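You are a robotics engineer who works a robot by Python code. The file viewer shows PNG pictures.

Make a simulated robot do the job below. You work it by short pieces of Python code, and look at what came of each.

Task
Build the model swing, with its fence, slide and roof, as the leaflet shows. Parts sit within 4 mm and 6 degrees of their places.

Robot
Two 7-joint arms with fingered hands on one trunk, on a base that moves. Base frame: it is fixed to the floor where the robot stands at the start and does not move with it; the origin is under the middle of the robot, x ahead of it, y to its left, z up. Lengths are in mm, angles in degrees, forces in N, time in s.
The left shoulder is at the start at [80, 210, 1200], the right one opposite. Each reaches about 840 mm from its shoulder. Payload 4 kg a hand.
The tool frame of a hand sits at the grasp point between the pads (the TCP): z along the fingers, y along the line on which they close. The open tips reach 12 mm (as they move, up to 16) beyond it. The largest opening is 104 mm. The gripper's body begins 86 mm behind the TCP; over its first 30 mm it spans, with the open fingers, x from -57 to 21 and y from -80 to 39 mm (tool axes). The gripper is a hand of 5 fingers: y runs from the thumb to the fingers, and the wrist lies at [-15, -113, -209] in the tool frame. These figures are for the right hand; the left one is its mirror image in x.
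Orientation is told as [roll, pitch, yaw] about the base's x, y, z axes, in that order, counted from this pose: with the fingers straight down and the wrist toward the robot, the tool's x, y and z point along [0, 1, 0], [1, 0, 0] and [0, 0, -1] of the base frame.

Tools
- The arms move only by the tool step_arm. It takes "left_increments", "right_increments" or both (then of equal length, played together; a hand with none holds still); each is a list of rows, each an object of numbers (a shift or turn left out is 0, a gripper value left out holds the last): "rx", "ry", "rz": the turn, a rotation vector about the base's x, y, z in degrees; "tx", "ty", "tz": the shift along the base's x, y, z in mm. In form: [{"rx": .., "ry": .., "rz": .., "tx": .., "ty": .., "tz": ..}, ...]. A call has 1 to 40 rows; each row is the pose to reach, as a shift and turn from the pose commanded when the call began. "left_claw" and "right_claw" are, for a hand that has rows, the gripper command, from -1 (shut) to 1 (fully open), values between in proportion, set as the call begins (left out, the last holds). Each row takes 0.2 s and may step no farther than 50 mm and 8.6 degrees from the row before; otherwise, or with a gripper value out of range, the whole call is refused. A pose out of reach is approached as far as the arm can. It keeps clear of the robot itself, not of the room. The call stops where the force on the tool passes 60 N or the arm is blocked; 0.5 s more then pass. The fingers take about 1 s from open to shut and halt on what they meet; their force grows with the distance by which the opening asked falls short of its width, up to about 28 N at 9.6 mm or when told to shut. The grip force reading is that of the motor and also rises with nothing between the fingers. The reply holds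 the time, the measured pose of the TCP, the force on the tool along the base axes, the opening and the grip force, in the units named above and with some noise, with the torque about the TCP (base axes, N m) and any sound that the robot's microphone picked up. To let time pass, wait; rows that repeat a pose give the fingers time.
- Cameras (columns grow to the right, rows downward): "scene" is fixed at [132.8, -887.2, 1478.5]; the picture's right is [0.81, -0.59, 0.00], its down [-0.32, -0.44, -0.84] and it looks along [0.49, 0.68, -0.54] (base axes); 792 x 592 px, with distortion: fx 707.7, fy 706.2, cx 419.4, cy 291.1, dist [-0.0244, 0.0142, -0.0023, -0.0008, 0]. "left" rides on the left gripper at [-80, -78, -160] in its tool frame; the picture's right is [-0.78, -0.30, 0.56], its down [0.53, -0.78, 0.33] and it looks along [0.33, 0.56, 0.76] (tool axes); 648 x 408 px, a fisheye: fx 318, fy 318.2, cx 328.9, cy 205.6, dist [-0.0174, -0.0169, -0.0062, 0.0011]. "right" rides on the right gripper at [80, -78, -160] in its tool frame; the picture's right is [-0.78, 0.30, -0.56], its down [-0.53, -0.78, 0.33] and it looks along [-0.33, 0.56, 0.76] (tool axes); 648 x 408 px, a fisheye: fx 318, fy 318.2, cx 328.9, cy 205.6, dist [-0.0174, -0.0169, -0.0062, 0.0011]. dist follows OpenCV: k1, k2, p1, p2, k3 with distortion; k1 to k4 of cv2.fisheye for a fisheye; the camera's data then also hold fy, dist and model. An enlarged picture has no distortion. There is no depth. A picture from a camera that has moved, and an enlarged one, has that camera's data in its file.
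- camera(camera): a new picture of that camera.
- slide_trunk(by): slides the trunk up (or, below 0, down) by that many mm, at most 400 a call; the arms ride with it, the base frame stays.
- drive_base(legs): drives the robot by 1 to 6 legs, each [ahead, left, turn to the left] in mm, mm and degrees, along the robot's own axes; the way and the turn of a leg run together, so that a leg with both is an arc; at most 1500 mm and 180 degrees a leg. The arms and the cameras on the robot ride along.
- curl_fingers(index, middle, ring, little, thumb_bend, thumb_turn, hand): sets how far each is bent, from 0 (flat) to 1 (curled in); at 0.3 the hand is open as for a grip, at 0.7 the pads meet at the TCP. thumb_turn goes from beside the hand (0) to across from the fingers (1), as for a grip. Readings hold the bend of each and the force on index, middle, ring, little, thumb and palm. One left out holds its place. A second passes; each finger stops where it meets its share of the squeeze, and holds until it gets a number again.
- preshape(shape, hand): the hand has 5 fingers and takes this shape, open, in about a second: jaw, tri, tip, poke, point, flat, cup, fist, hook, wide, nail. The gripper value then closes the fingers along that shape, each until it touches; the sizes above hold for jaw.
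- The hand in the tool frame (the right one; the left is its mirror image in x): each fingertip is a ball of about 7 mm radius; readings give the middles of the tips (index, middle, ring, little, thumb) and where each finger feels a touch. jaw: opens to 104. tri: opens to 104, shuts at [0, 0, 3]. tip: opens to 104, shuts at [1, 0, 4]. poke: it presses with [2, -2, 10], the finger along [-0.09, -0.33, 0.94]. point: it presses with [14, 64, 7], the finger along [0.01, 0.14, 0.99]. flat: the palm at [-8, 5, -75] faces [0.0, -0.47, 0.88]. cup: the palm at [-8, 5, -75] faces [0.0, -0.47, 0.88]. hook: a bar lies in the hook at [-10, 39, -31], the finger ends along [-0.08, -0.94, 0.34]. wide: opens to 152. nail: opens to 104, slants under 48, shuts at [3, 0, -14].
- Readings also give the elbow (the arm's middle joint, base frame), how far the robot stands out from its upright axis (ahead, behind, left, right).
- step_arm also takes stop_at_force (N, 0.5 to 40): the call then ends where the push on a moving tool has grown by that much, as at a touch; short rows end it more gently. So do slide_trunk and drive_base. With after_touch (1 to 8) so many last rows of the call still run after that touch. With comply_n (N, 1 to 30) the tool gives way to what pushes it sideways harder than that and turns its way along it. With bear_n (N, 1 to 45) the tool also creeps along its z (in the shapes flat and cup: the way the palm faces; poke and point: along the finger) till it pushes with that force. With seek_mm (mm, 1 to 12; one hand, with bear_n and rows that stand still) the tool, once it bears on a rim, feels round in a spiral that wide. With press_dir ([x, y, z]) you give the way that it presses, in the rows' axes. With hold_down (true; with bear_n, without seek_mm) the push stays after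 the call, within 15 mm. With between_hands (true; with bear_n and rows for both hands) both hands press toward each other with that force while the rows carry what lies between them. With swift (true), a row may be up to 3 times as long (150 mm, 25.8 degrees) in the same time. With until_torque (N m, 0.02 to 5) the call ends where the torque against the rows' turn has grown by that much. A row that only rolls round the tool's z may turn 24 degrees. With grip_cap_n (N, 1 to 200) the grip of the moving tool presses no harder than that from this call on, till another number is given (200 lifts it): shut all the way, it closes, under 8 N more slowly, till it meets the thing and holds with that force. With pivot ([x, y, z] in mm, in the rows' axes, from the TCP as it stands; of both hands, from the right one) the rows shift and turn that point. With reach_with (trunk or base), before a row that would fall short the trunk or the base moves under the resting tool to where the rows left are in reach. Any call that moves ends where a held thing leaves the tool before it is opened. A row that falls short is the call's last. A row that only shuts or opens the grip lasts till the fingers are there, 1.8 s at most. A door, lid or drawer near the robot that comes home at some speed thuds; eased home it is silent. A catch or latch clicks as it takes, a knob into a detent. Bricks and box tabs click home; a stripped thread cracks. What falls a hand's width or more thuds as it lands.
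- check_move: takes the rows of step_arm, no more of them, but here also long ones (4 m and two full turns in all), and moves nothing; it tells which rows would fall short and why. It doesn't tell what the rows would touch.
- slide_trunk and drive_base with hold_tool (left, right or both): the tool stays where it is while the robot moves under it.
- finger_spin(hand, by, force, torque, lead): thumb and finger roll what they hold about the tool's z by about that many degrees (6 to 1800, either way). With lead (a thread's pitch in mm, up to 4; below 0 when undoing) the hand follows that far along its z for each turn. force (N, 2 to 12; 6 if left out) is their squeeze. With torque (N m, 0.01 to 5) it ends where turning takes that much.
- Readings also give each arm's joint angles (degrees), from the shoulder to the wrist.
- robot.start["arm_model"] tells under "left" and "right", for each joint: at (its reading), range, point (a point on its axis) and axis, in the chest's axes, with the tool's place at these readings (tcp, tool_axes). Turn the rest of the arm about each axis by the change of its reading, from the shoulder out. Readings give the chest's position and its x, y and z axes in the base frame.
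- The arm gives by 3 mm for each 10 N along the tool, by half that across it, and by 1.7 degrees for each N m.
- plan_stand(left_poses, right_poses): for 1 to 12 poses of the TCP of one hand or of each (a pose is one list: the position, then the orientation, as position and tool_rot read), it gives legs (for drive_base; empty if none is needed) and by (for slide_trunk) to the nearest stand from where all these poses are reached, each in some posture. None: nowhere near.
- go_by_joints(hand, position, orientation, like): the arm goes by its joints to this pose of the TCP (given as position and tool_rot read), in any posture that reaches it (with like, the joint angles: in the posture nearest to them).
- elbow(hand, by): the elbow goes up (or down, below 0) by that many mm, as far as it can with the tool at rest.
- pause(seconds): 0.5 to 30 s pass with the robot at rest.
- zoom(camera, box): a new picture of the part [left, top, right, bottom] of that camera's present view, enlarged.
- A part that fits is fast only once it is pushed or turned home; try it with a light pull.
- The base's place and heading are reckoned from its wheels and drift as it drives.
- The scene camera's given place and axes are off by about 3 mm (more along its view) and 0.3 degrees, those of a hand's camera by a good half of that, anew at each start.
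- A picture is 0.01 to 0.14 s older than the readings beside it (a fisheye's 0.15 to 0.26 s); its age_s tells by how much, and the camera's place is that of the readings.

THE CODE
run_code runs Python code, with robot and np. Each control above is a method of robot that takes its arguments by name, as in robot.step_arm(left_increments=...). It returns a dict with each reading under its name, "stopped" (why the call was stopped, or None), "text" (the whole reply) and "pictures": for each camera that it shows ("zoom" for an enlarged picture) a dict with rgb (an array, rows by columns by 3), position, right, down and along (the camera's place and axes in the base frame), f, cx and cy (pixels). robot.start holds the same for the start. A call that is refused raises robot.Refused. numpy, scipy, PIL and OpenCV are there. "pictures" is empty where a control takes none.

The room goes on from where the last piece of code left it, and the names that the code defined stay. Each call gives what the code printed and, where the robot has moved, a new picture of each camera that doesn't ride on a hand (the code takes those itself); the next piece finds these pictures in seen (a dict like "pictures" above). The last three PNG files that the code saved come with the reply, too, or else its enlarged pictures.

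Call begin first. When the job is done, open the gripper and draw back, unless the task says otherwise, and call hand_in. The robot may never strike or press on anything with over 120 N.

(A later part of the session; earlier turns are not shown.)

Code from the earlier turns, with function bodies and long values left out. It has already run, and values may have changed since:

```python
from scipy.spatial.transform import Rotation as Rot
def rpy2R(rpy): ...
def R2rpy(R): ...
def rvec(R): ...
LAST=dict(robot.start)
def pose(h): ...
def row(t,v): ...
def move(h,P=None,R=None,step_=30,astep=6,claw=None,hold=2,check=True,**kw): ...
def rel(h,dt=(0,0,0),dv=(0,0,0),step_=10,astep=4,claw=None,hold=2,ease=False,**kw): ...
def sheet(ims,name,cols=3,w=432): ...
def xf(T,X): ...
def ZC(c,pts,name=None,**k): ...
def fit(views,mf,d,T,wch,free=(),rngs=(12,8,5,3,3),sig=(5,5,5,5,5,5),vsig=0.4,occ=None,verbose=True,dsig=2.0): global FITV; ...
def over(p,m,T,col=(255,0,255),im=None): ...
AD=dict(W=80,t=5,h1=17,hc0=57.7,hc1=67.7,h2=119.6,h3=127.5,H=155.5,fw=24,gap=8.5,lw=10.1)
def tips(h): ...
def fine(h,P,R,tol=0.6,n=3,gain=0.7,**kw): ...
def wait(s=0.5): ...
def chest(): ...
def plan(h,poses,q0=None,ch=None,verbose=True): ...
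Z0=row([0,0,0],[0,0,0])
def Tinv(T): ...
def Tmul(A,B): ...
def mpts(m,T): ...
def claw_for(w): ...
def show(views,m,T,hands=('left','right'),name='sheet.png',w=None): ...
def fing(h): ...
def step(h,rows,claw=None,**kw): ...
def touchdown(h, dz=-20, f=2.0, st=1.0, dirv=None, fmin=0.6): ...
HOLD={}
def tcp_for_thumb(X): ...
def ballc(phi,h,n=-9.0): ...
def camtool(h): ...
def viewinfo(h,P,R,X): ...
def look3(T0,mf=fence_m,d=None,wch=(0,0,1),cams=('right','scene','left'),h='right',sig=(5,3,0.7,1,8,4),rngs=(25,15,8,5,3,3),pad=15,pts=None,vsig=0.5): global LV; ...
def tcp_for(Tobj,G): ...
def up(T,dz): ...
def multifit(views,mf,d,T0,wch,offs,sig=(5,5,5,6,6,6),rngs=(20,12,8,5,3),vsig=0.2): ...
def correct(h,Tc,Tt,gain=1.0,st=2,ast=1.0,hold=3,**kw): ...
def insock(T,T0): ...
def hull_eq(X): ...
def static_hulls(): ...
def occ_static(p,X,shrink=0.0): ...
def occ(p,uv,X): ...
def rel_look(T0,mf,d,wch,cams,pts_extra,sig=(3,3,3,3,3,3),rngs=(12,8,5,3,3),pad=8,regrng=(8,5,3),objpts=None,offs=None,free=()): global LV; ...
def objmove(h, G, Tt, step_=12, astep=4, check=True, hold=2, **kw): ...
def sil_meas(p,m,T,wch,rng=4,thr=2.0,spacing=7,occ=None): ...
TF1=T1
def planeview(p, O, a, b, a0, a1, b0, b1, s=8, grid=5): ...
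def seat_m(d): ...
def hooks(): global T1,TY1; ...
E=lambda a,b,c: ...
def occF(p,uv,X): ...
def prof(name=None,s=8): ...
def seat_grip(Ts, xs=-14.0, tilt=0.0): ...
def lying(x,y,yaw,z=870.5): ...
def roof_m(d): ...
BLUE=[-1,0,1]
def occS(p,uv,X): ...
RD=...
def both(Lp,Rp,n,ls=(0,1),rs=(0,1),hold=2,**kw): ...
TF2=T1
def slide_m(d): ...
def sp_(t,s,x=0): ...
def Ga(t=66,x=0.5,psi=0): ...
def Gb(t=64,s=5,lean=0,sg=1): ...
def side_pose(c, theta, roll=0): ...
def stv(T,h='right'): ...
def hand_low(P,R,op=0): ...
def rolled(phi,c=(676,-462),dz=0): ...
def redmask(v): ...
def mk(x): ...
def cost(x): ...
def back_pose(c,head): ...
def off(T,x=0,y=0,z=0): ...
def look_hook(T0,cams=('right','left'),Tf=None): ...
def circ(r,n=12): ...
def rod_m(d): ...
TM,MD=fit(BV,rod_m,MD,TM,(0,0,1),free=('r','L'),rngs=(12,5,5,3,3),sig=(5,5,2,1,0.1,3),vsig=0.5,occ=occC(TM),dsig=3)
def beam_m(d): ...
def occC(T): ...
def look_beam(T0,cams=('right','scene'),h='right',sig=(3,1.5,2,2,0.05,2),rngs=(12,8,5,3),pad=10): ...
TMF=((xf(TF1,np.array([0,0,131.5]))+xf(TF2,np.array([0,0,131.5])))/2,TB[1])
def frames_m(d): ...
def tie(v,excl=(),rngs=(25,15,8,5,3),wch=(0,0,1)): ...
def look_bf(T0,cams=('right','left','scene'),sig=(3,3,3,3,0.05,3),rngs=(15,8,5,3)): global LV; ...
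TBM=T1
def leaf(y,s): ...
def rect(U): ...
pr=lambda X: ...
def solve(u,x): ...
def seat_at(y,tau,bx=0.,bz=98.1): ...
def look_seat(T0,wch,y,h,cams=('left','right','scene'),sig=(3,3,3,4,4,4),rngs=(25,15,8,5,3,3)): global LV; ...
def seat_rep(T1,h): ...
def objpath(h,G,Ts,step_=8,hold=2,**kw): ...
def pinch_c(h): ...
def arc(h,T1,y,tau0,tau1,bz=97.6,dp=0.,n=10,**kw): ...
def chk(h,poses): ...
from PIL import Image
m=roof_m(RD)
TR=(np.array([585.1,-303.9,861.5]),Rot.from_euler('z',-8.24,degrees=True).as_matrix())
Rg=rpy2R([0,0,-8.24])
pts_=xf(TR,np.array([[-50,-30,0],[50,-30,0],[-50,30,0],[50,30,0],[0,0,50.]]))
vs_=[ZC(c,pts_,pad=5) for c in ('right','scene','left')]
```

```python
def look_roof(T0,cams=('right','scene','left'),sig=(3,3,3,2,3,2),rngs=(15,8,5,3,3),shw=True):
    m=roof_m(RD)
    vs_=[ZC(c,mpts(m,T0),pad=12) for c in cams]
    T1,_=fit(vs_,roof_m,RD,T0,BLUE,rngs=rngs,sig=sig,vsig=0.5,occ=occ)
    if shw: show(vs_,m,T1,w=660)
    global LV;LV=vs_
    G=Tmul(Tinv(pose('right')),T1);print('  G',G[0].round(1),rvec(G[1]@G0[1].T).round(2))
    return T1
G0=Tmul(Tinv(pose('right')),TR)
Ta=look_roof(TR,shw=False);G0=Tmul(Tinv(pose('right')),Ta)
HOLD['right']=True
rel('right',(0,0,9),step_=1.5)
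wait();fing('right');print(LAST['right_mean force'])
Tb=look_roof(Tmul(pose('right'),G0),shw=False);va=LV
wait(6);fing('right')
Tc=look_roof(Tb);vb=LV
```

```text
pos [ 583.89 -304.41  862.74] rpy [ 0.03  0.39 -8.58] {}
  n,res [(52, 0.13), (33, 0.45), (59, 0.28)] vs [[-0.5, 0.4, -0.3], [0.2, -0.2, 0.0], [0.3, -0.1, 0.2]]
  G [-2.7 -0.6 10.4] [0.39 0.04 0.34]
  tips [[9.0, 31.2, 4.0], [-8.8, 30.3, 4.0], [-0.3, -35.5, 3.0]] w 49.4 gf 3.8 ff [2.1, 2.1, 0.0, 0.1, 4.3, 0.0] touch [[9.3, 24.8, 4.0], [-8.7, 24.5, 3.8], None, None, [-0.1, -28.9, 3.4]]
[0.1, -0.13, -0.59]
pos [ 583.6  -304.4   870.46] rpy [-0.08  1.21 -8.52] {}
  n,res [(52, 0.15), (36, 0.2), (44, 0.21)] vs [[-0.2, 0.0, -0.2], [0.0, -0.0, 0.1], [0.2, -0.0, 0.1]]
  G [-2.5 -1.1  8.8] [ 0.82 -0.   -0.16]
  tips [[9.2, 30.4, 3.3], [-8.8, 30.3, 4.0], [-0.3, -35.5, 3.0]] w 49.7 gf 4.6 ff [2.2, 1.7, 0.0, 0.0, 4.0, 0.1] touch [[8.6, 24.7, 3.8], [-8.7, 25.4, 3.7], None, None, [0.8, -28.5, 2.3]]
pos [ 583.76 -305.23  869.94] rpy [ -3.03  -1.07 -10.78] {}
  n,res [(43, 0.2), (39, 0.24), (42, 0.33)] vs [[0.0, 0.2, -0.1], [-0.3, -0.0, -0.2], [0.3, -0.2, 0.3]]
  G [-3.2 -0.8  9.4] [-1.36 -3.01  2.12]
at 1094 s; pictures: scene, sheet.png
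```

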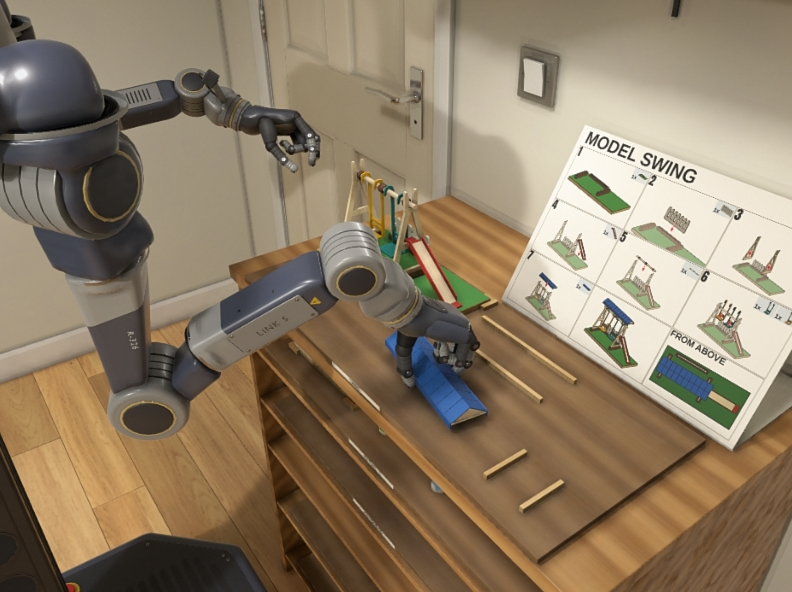

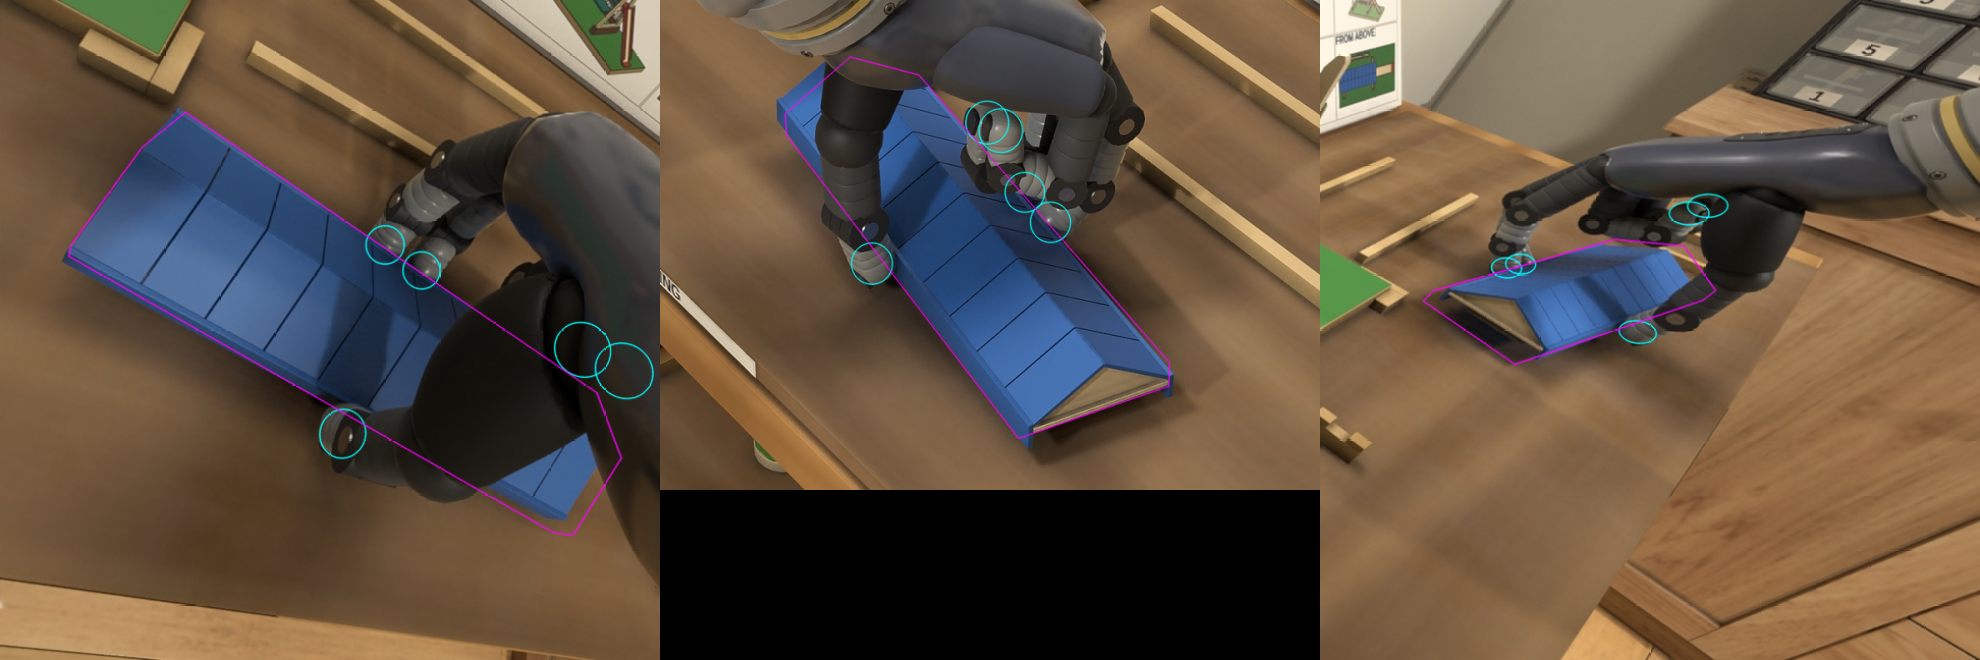

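```python
m=roof_m(RD);Tp=Tmul(pose('right'),G0)
sheet([over(v,m,Tp) for v in va]+[over(v,m,Tp) for v in vb],'sheet.png',3,660)
print(BLUE, Tp[0],Rot.from_matrix(Tp[1]).as_euler('xyz',degrees=True))
```

```text
[-1, 0, 1] [ 584.08 -304.73  868.95] [-0.07  0.39 -8.68]
at 1094 s; pictures: sheet.png
```

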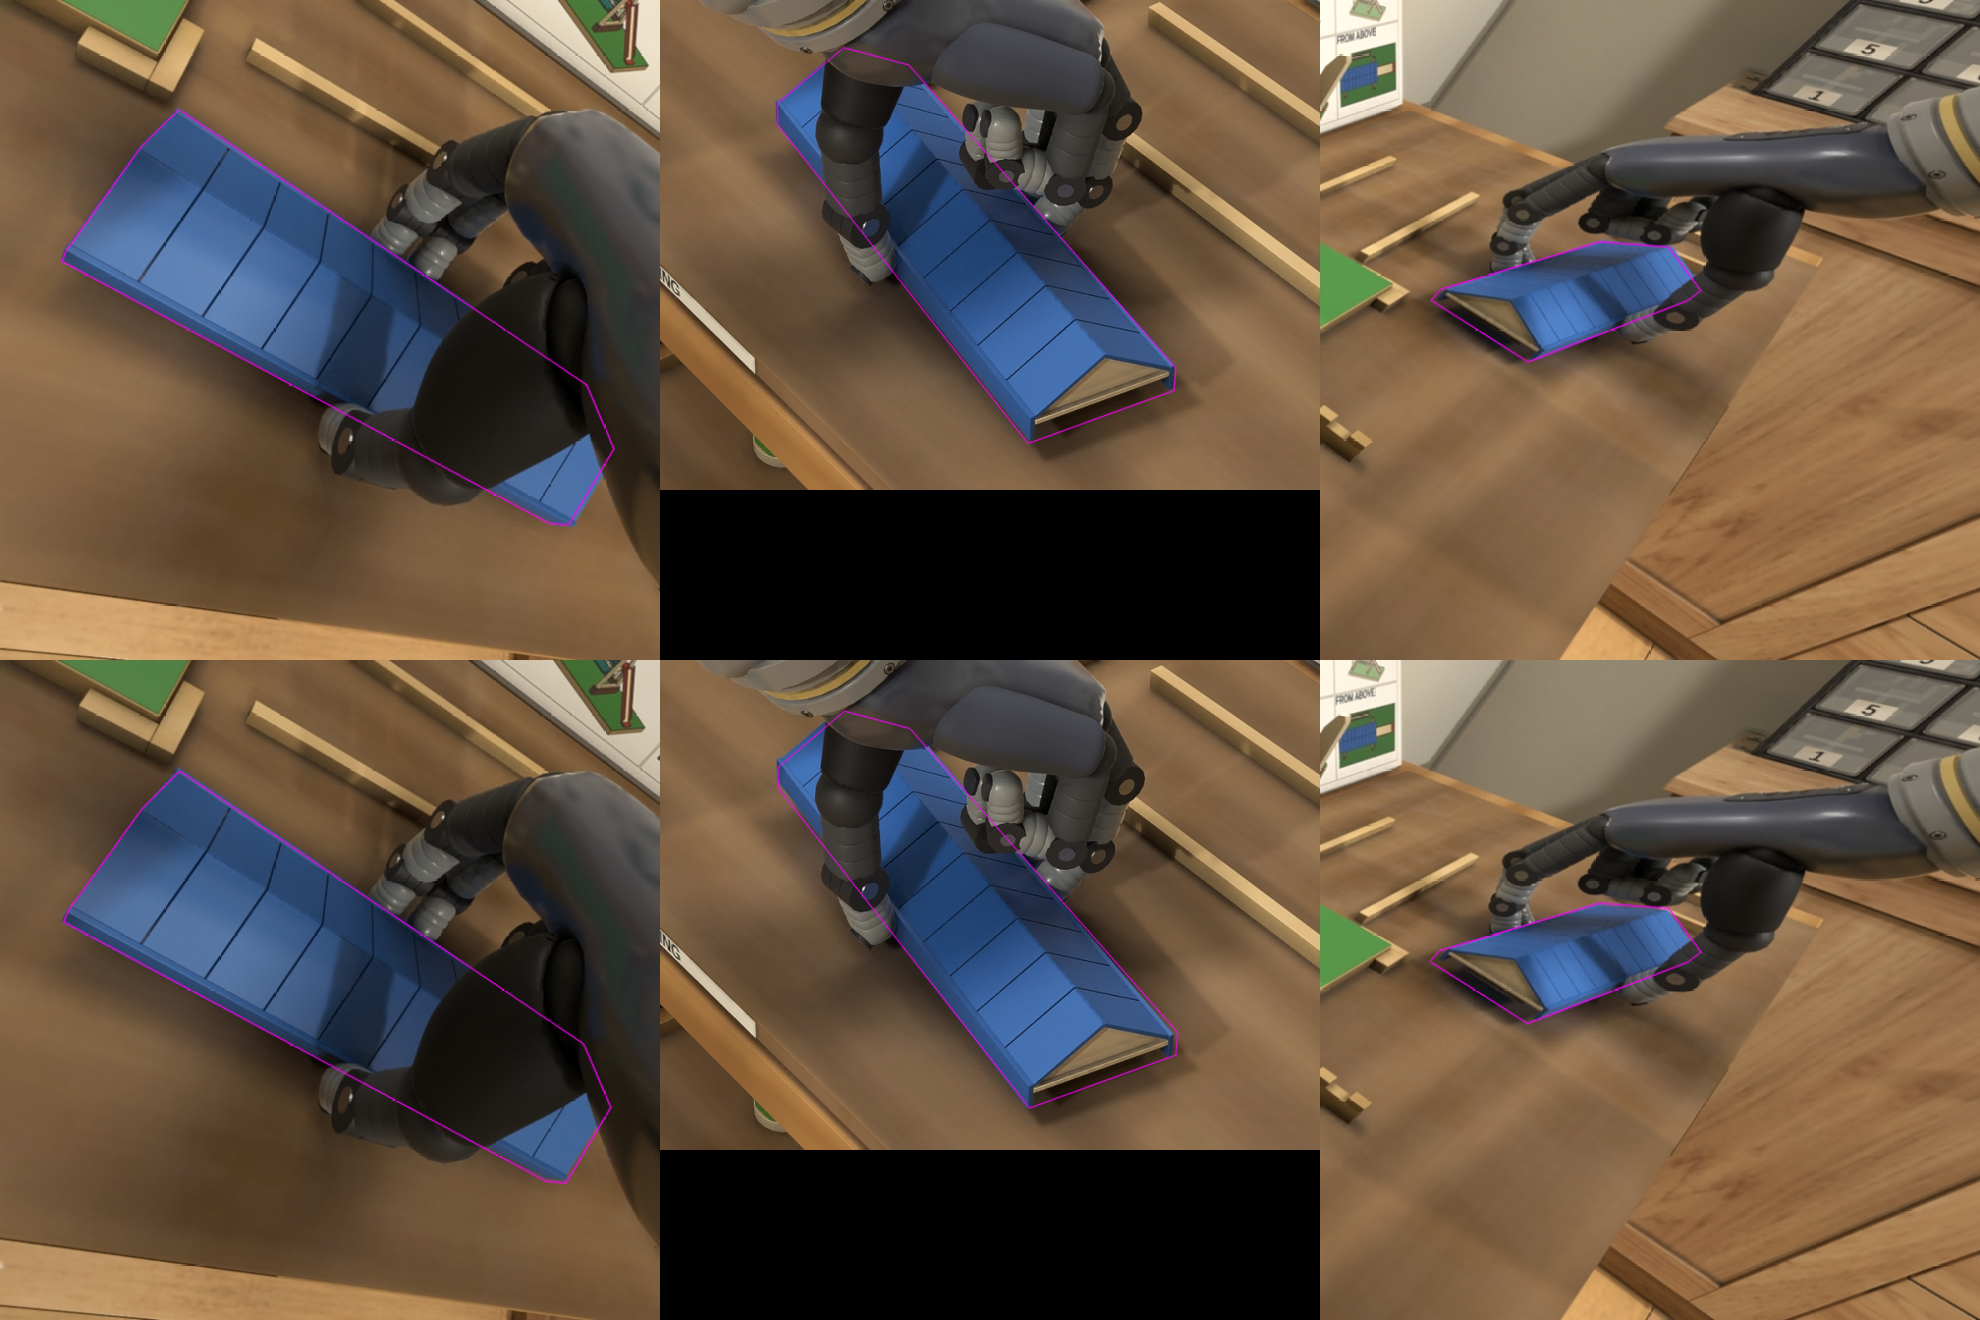

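```python
def roof2_m(d):
    W,L,hf,hr=d['W']/2,d['L']/2,d['hf'],d['hr'];t=2.0;hc=6.0
    def prism(pr):
        n=len(pr);V=np.array([[x,y,z] for y in(-L,L) for x,z in pr],float)
        Ed=[(i,(i+1)%n) for i in range(n)]+[(n+i,n+(i+1)%n) for i in range(n)]+[(i,n+i) for i in range(n)]
        return V,Ed
    return [prism([(-W,0),(-W+t,0),(-W+t,hf),(-W,hf)]),prism([(W-t,0),(W,0),(W,hf),(W-t,hf)]),prism([(-W+t,hf),(W-t,hf),(0,hr)])]
def occR(T):
    def f(p,uv,X):
        o=occ(p,uv,X);l=(X-T[0])@T[1]
        # edges of the open gable that aren't blue
        o=o|((np.abs(l[:,0])<RD['W']/2-2.5)&(l[:,2]<RD['hf']+0.5))
        return o
    return f
for V in (va,vb):
    T_,d_=fit(V,roof2_m,RD,Tp,BLUE,rngs=(5,4,3,3),sig=(2,2,2,1,1.5,1),vsig=0.6,occ=occR(Tp),free=('W','L','hf','hr'))
def rawz(c,box): return robot.zoom(camera=c,box=box)['pictures']['zoom']['rgb']
p=robot.camera(camera='right')['pictures']['right'];Image.fromarray(p['rgb']).save('a.png')
box=[150,80,450,330]
i1=rawz('right',box);wait(8);i2=rawz('right',box);fing('right')
sheet([i1,i2,np.clip(128+2*(i2.astype(int)-i1),0,255).astype(np.uint8)],'sheet.png',3,660)
```

```text
pos [ 583.19 -304.79  870.92] rpy [-0.06  0.59 -8.49] {'W': 53.93, 'L': 189.98, 'hf': 10.16, 'hr': 25.62}
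  n,res [(54, 0.1), (41, 0.15), (47, 0.2)] vs [[-0.2, -0.0, -0.2], [0.1, -0.0, 0.1], [0.2, 0.0, -0.1]]
pos [ 582.97 -304.14  871.1 ] rpy [ 1.37  0.58 -8.28] {'W': 54.08, 'L': 188.78, 'hf': 10.17, 'hr': 25.72}
  n,res [(59, 0.24), (40, 0.5), (45, 0.21)] vs [[-0.2, -0.0, -0.2], [0.2, -0.1, 0.1], [0.1, 0.0, -0.2]]
  tips [[9.2, 30.4, 3.3], [-8.5, 30.4, 4.8], [-0.3, -35.5, 3.0]] w 49.1 gf 4.2 ff [2.0, 1.7, 0.1, 0.0, 3.8, 0.0] touch [[8.1, 24.7, 3.8], [-7.6, 25.6, 4.5], None, None, [-0.8, -28.4, 3.0]]
at 1102 s; pictures: scene, a.png, sheet.png
```

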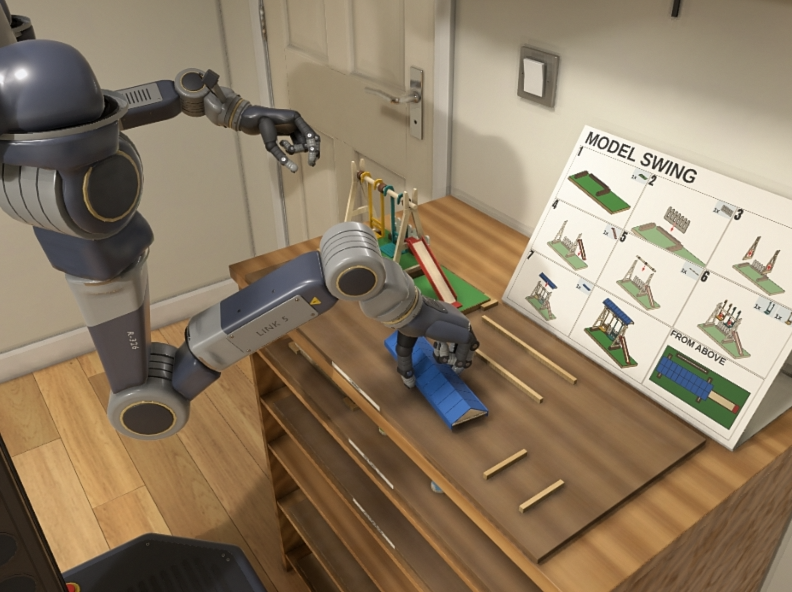

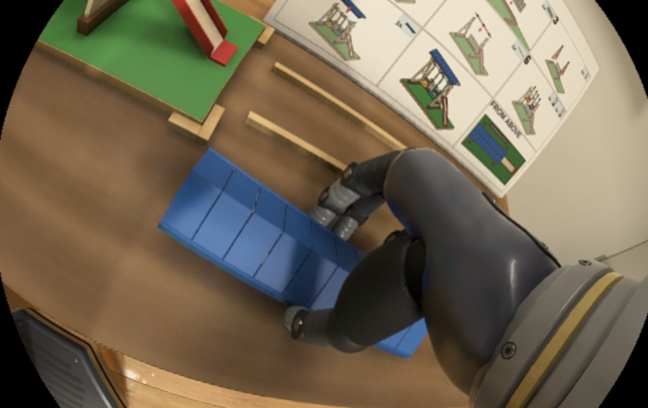

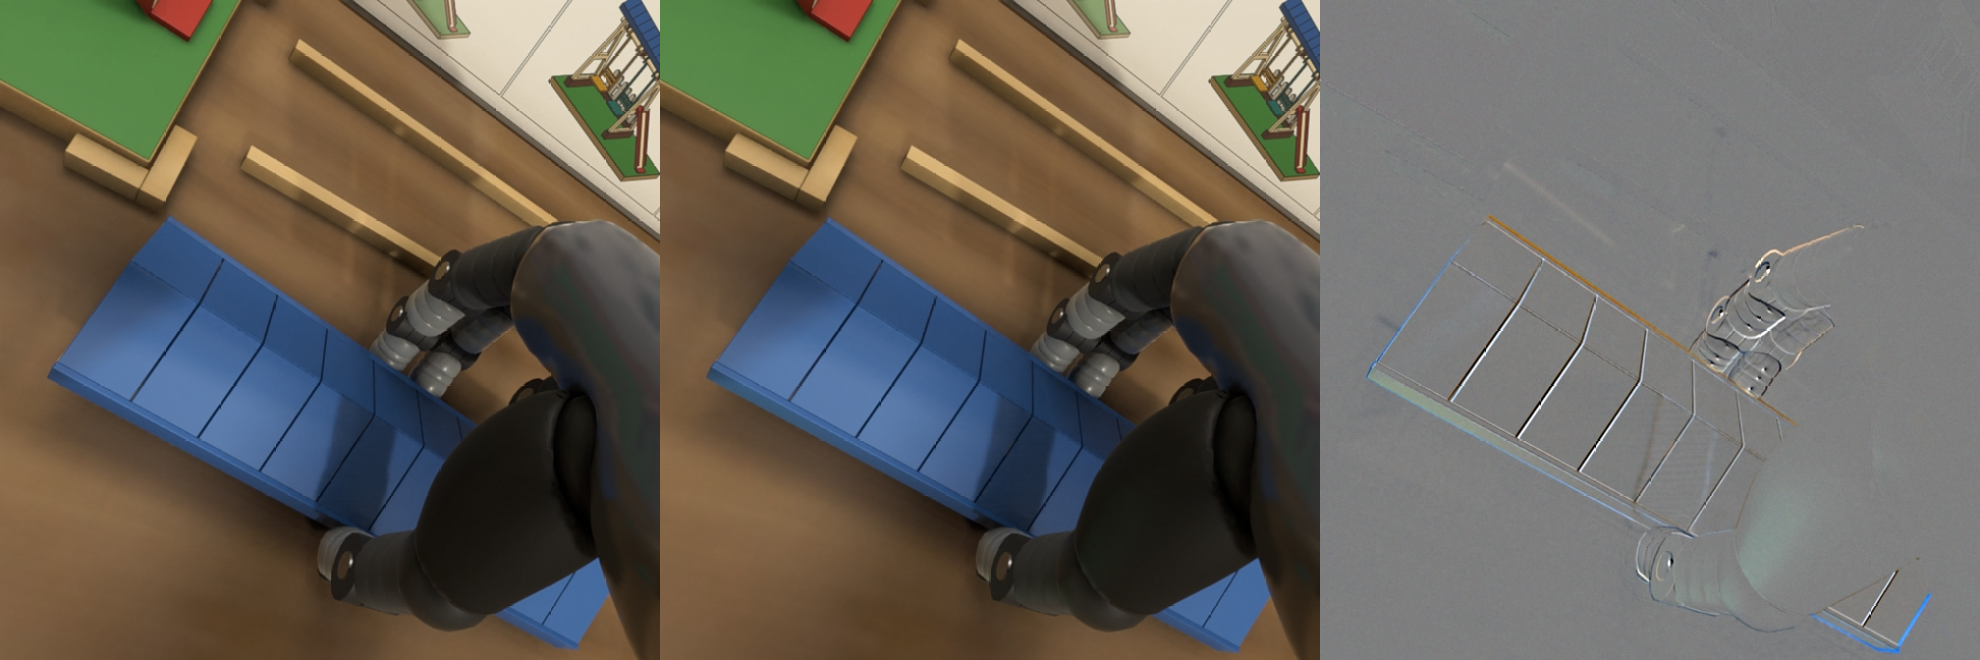

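```python
RD2={'W':54.0,'L':189.6,'hf':10.15,'hr':25.65}
def look_roof(T0,cams=('right','scene','left'),sig=(2,2,2,2,2,1.5),rngs=(8,5,4,3,3),shw=True,views=None):
    m=roof2_m(RD2)
    vs_=views or [ZC(c,mpts(m,T0),pad=12) for c in cams]
    T1,_=fit(vs_,roof2_m,RD2,T0,BLUE,rngs=rngs,sig=sig,vsig=0.5,occ=occR(T0))
    if shw: show(vs_,m,T1,w=660,hands=())
    global LV;LV=vs_
    G=Tmul(Tinv(pose('right')),T1);print('  G',G[0].round(1),rvec(G[1]@G0[1].T).round(2),'tips',((tips('right')[[0,1,4]]-T1[0])@T1[1]).round(1).tolist())
    return T1
Ta=look_roof(Tp,views=va,shw=False);Tb=look_roof(Ta,views=vb,shw=False);Tc=look_roof(Tb)
```

```text
pos [ 583.66 -304.82  870.16] rpy [ 0.38  0.41 -8.24] {}
  n,res [(56, 0.19), (55, 0.18), (45, 0.33)] vs [[-0.2, -0.3, -0.2], [-0.0, 0.3, 0.3], [0.3, 0.1, -0.2]]
  G [-2.9 -1.   9.1] [ 0.01  0.44 -0.44] tips [[31.2, 12.4, 6.0], [31.4, -5.4, 4.6], [-34.6, 2.3, 5.9]]
pos [ 582.56 -304.31  871.88] rpy [ 1.72  0.91 -8.23] {}
  n,res [(56, 0.32), (40, 0.29), (46, 0.29)] vs [[-0.1, 0.1, -0.0], [0.2, -0.2, 0.0], [0.0, 0.0, -0.1]]
  G [-2.5 -2.1  7.4] [ 0.49  1.8  -0.43] tips [[32.4, 12.1, 4.3], [32.5, -5.6, 3.3], [-33.5, 2.1, 3.8]]
pos [ 582.86 -304.38  870.82] rpy [ 1.41  0.78 -8.01] {}
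  n,res [(51, 0.14), (37, 0.19), (45, 0.23)] vs [[-0.2, -0.2, -0.1], [0.1, 0.2, 0.2], [0.1, 0.0, -0.1]]
  G [-2.5 -1.8  8.5] [ 0.37  1.48 -0.66] tips [[32.1, 12.0, 5.3], [32.2, -5.7, 4.3], [-33.8, 2.2, 5.0]]
at 1102 s; pictures: sheet.png
```

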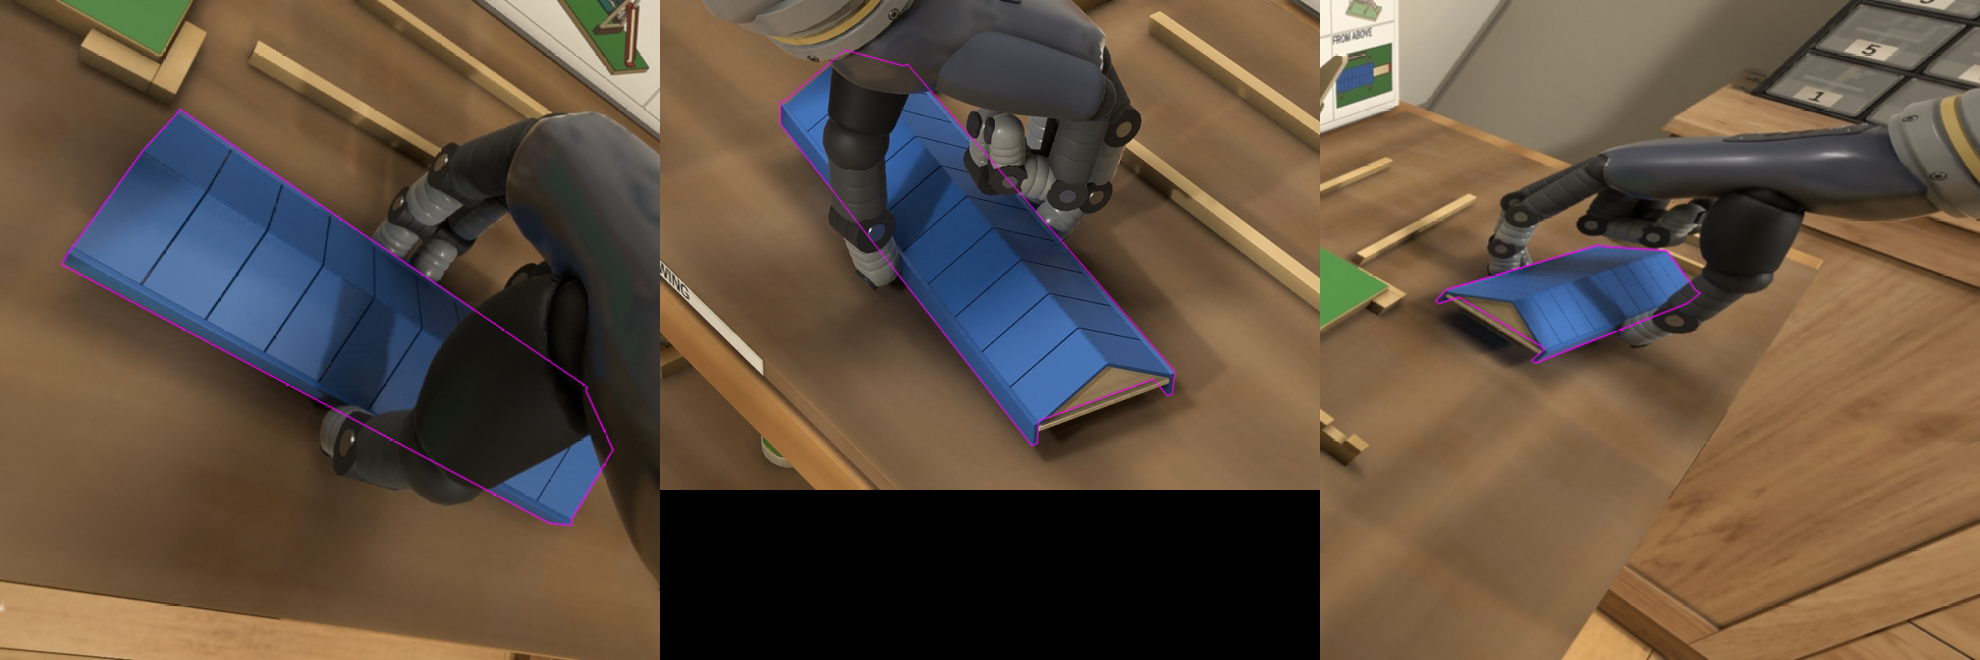

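```python
PL=np.array([630,190,945.]);RL=rpy2R([-20,-62,-20])
plan('left',[(PL,RL)]);chk('left',[(PL,RL)])
print(viewinfo('left',PL,RL,(707,-2,1030)))
move('left',PL,RL,step_=20,astep=6)
wait();fing('right');print(LAST['left_elbow'] if 'left_elbow' in LAST else [k for k in LAST if 'elbow' in k])
Tc=look_roof(Tc,cams=('right','scene'),shw=False)
p=robot.camera(camera='left')['pictures']['left'];Image.fromarray(p['rgb']).save('a.png')
```

```text
left [630. 190. 945.] err 0.0 path 0.0 q [-55. -17.  69.  93. 121. -52. -93.] margin 43.0 elbow [158. 277. 933.] wrist [450. 346. 935.]
every row is in reach
(array([441., 237., 960.]), np.float64(365.0), np.float64(442.0), np.float64(122.0))
  tips [[9.2, 30.4, 3.3], [-9.1, 30.1, 3.8], [-0.3, -34.7, 3.5]] w 48.7 gf 3.8 ff [2.1, 2.0, 0.0, 0.1, 4.2, 0.0] touch [[8.6, 24.8, 4.5], [-8.6, 25.0, 3.7], None, None, [0.0, -28.8, 2.9]]
[160.7, 259.9, 925.7]
pos [ 583.32 -304.9   870.14] rpy [ 1.13  1.03 -8.06] {}
  n,res [(52, 0.09), (36, 0.16)] vs [[-0.2, -0.0, -0.1], [0.1, 0.1, 0.2]]
  G [-2.5 -1.3  9. ] [ 0.62  1.11 -0.6 ] tips [[31.5, 12.0, 6.0], [31.3, -6.3, 5.8], [-33.6, 2.1, 4.8]]
at 1106 s; pictures: scene, a.png
```

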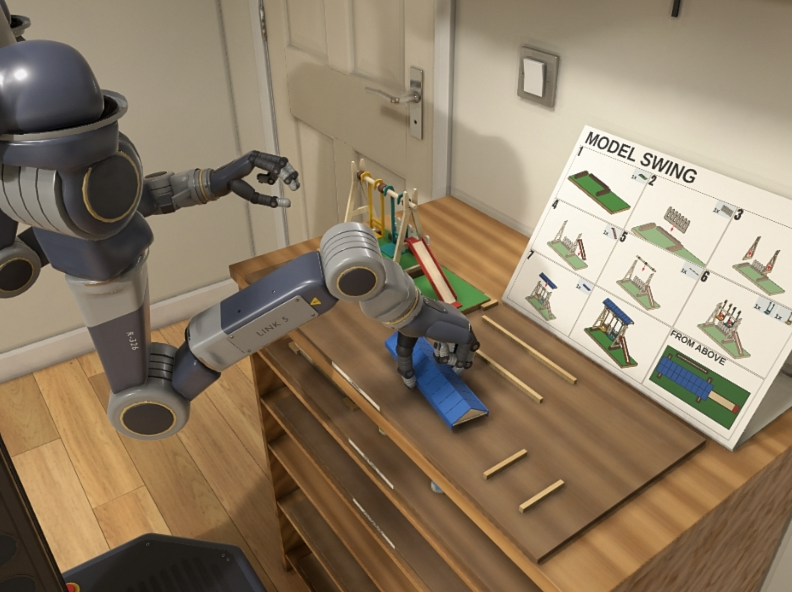

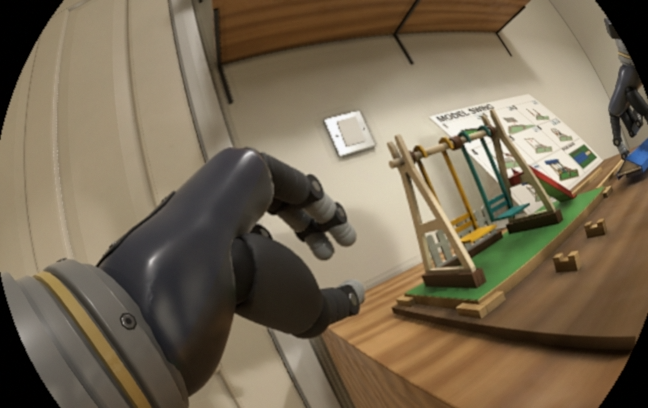

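```python
Rz=lambda a:Rot.from_euler('z',a,degrees=True).as_matrix()
G=Tmul(Tinv(pose('right')),Tc)
W1=(np.array([610,-290,935.]),Rz(-6));W2=(np.array([700,-215,1052.]),Rz(0));W3=(np.array([707.3,-1.8,1052.]),Rz(0.6))
chk('right',[tcp_for(W,G) for W in (W1,W2,W3)])
objmove('right',G,(Tc[0]+[3,2,25],Tc[1]),step_=8)
objmove('right',G,W1,step_=12)
fing('right')
objmove('right',G,W2,step_=14)
wait();fing('right')
Tc=look_roof(Tmul(pose('right'),G),cams=('right','scene','left'))
print(LAST['right_joint angles'])
```

```text
every row is in reach
  tips [[9.2, 30.4, 3.3], [-9.1, 30.1, 3.8], [-0.3, -34.7, 3.5]] w 48.7 gf 3.7 ff [2.1, 2.0, 0.0, 0.0, 4.2, 0.0] touch [[8.5, 24.7, 4.7], [-9.2, 25.0, 4.1], None, None, [0.3, -28.5, 2.8]]
  tips [[9.2, 30.4, 3.3], [-9.1, 30.1, 3.8], [-0.3, -34.7, 3.5]] w 48.6 gf 3.3 ff [2.1, 1.9, 0.1, 0.0, 4.2, 0.1] touch [[8.3, 24.1, 4.1], [-8.7, 24.5, 3.8], None, None, [-0.5, -29.4, 2.9]]
pos [ 700.9  -217.46 1049.66] rpy [ 0.12  0.46 -0.34] {}
  n,res [(50, 0.25), (73, 0.27), (76, 0.83)] vs [[-0.3, 0.1, -0.1], [0.2, -0.5, -0.0], [0.1, 0.3, 0.2]]
  G [-2.9 -1.4  9.8] [ 1.06  0.79 -0.45] tips [[31.5, 12.5, 7.1], [31.4, -5.8, 6.8], [-33.5, 2.5, 5.4]]
[-22.5, 54.5, 33.5, 98.9, -22.9, -105.4, -23.2]
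at 1114 s; pictures: scene, sheet.png
```

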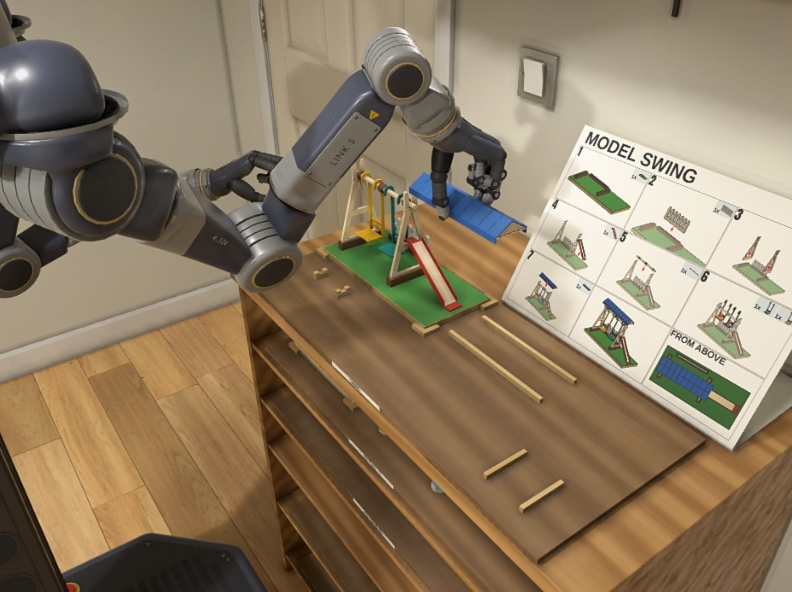

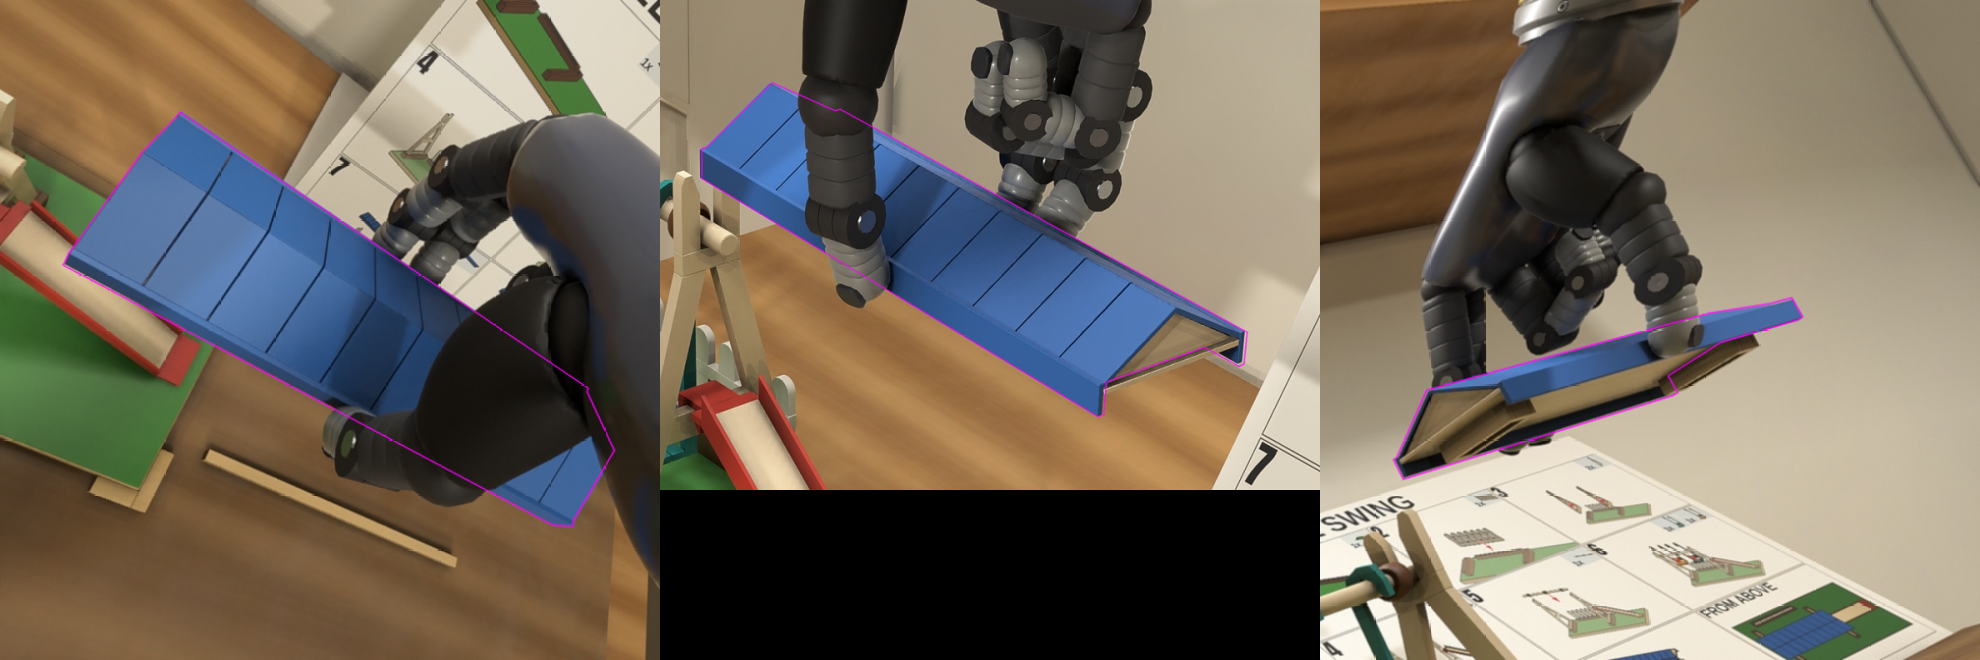

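```python
G=Tmul(Tinv(pose('right')),Tc)
W3=(np.array([707.3,-1.8,1050.]),Rz(0.6))
objmove('right',G,W3,step_=14)
wait();fing('right')
def look_rf(T0,cams=('right','scene','left'),sig=(2,2,2,1.5,1.5,1.5),rngs=(8,5,4,3,3)):
    m=roof2_m(RD2)
    pts_=np.r_[mpts(m,T0),xf(TF1,np.array([[-25,0,80],[25,0,80.]])),xf(TF2,np.array([[-25,0,80],[25,0,80.]]))]
    out=[ZC(c,pts_,pad=6) for c in cams]
    out=[tie(v,[(m,T0),(beam_m(MD),TBM)],rngs=(12,8,5,3)) for v in out]
    T1,_=fit(out,roof2_m,RD2,T0,BLUE,rngs=rngs,sig=sig,vsig=0.4,occ=occR(T0))
    sheet([over(v,m,T1,im=over(v,frames_m({}),TMF,col=(0,255,0))) for v in out],'sheet.png',3,660)
    global LV;LV=out
    Tn=(np.r_[(TF1[0][:2]+TF2[0][:2])/2,0],Rz(0.6))
    print('  rel to frames',((T1[0]-TMF[0])@Tn[1]).round(1),'rot',rvec(T1[1]@Tn[1].T).round(2),'tips',((tips('right')[[0,1,4]]-T1[0])@T1[1]).round(1).tolist())
    return T1
Tc=look_rf(Tmul(pose('right'),G))
za=ZC('left',xf(Tc,np.array([[-30,50,-35],[30,50,-35],[-30,98,10],[30,98,10],[30,98,-35],[-30,50,10.]])),pad=3)
zb=ZC('left',xf(Tc,np.array([[-30,-50,-35],[30,-50,-35],[-30,-98,10],[30,-98,10],[30,-50,10],[-30,-98,-35.]])),pad=3)
sheet([za['rgb'],zb['rgb']],'a.png',2,950)
print(TMF[0],TF1[0],TF2[0],xf(TF1,np.array([0,0,156.])),xf(TF2,np.array([0,0,156.])),AD)
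```

```text
tips [[9.2, 30.4, 3.3], [-9.1, 30.1, 3.8], [-0.3, -34.7, 3.5]] w 48.6 gf 3.8 ff [2.1, 2.0, 0.0, 0.1, 4.1, 0.0] touch [[9.2, 24.8, 3.6], [-9.8, 24.9, 3.6], None, None, [-0.2, -29.0, 2.2]]
   right off [ 0.2  0.1 -0.1] n 0 e 9.00
   scene off [ 0.2  0.3 -0.2] n 30 e 0.32
   left off [-0.1 -0.9 -0.1] n 30 e 0.34
pos [ 707.42   -0.39 1050.65] rpy [-0.4   0.16  0.76] {}
  n,res [(38, 0.24), (62, 0.27), (65, 1.29)] vs [[-0.2, -0.3, -0.1], [0.2, -0.1, 0.0], [0.1, 0.5, 0.1]]
  rel to frames [-0.1  1.6 46.4] rot [-0.4   0.16  0.16] tips [[31.2, 11.8, 7.2], [31.0, -6.5, 7.0], [-33.8, 2.0, 5.5]]
[ 707.51   -1.96 1004.2 ] [708.44 -77.31 872.48] [706.05  73.33 872.92] [ 708.66  -77.   1028.48] [ 706.47   73.09 1028.92] {'W': 80, 't': 5, 'h1': 17, 'hc0': 57.7, 'hc1': 67.7, 'h2': 119.6, 'h3': 127.5, 'H': 155.5, 'fw': 24, 'gap': 8.5, 'lw': 10.1}
at 1120 s; pictures: scene, sheet.png, a.png
```

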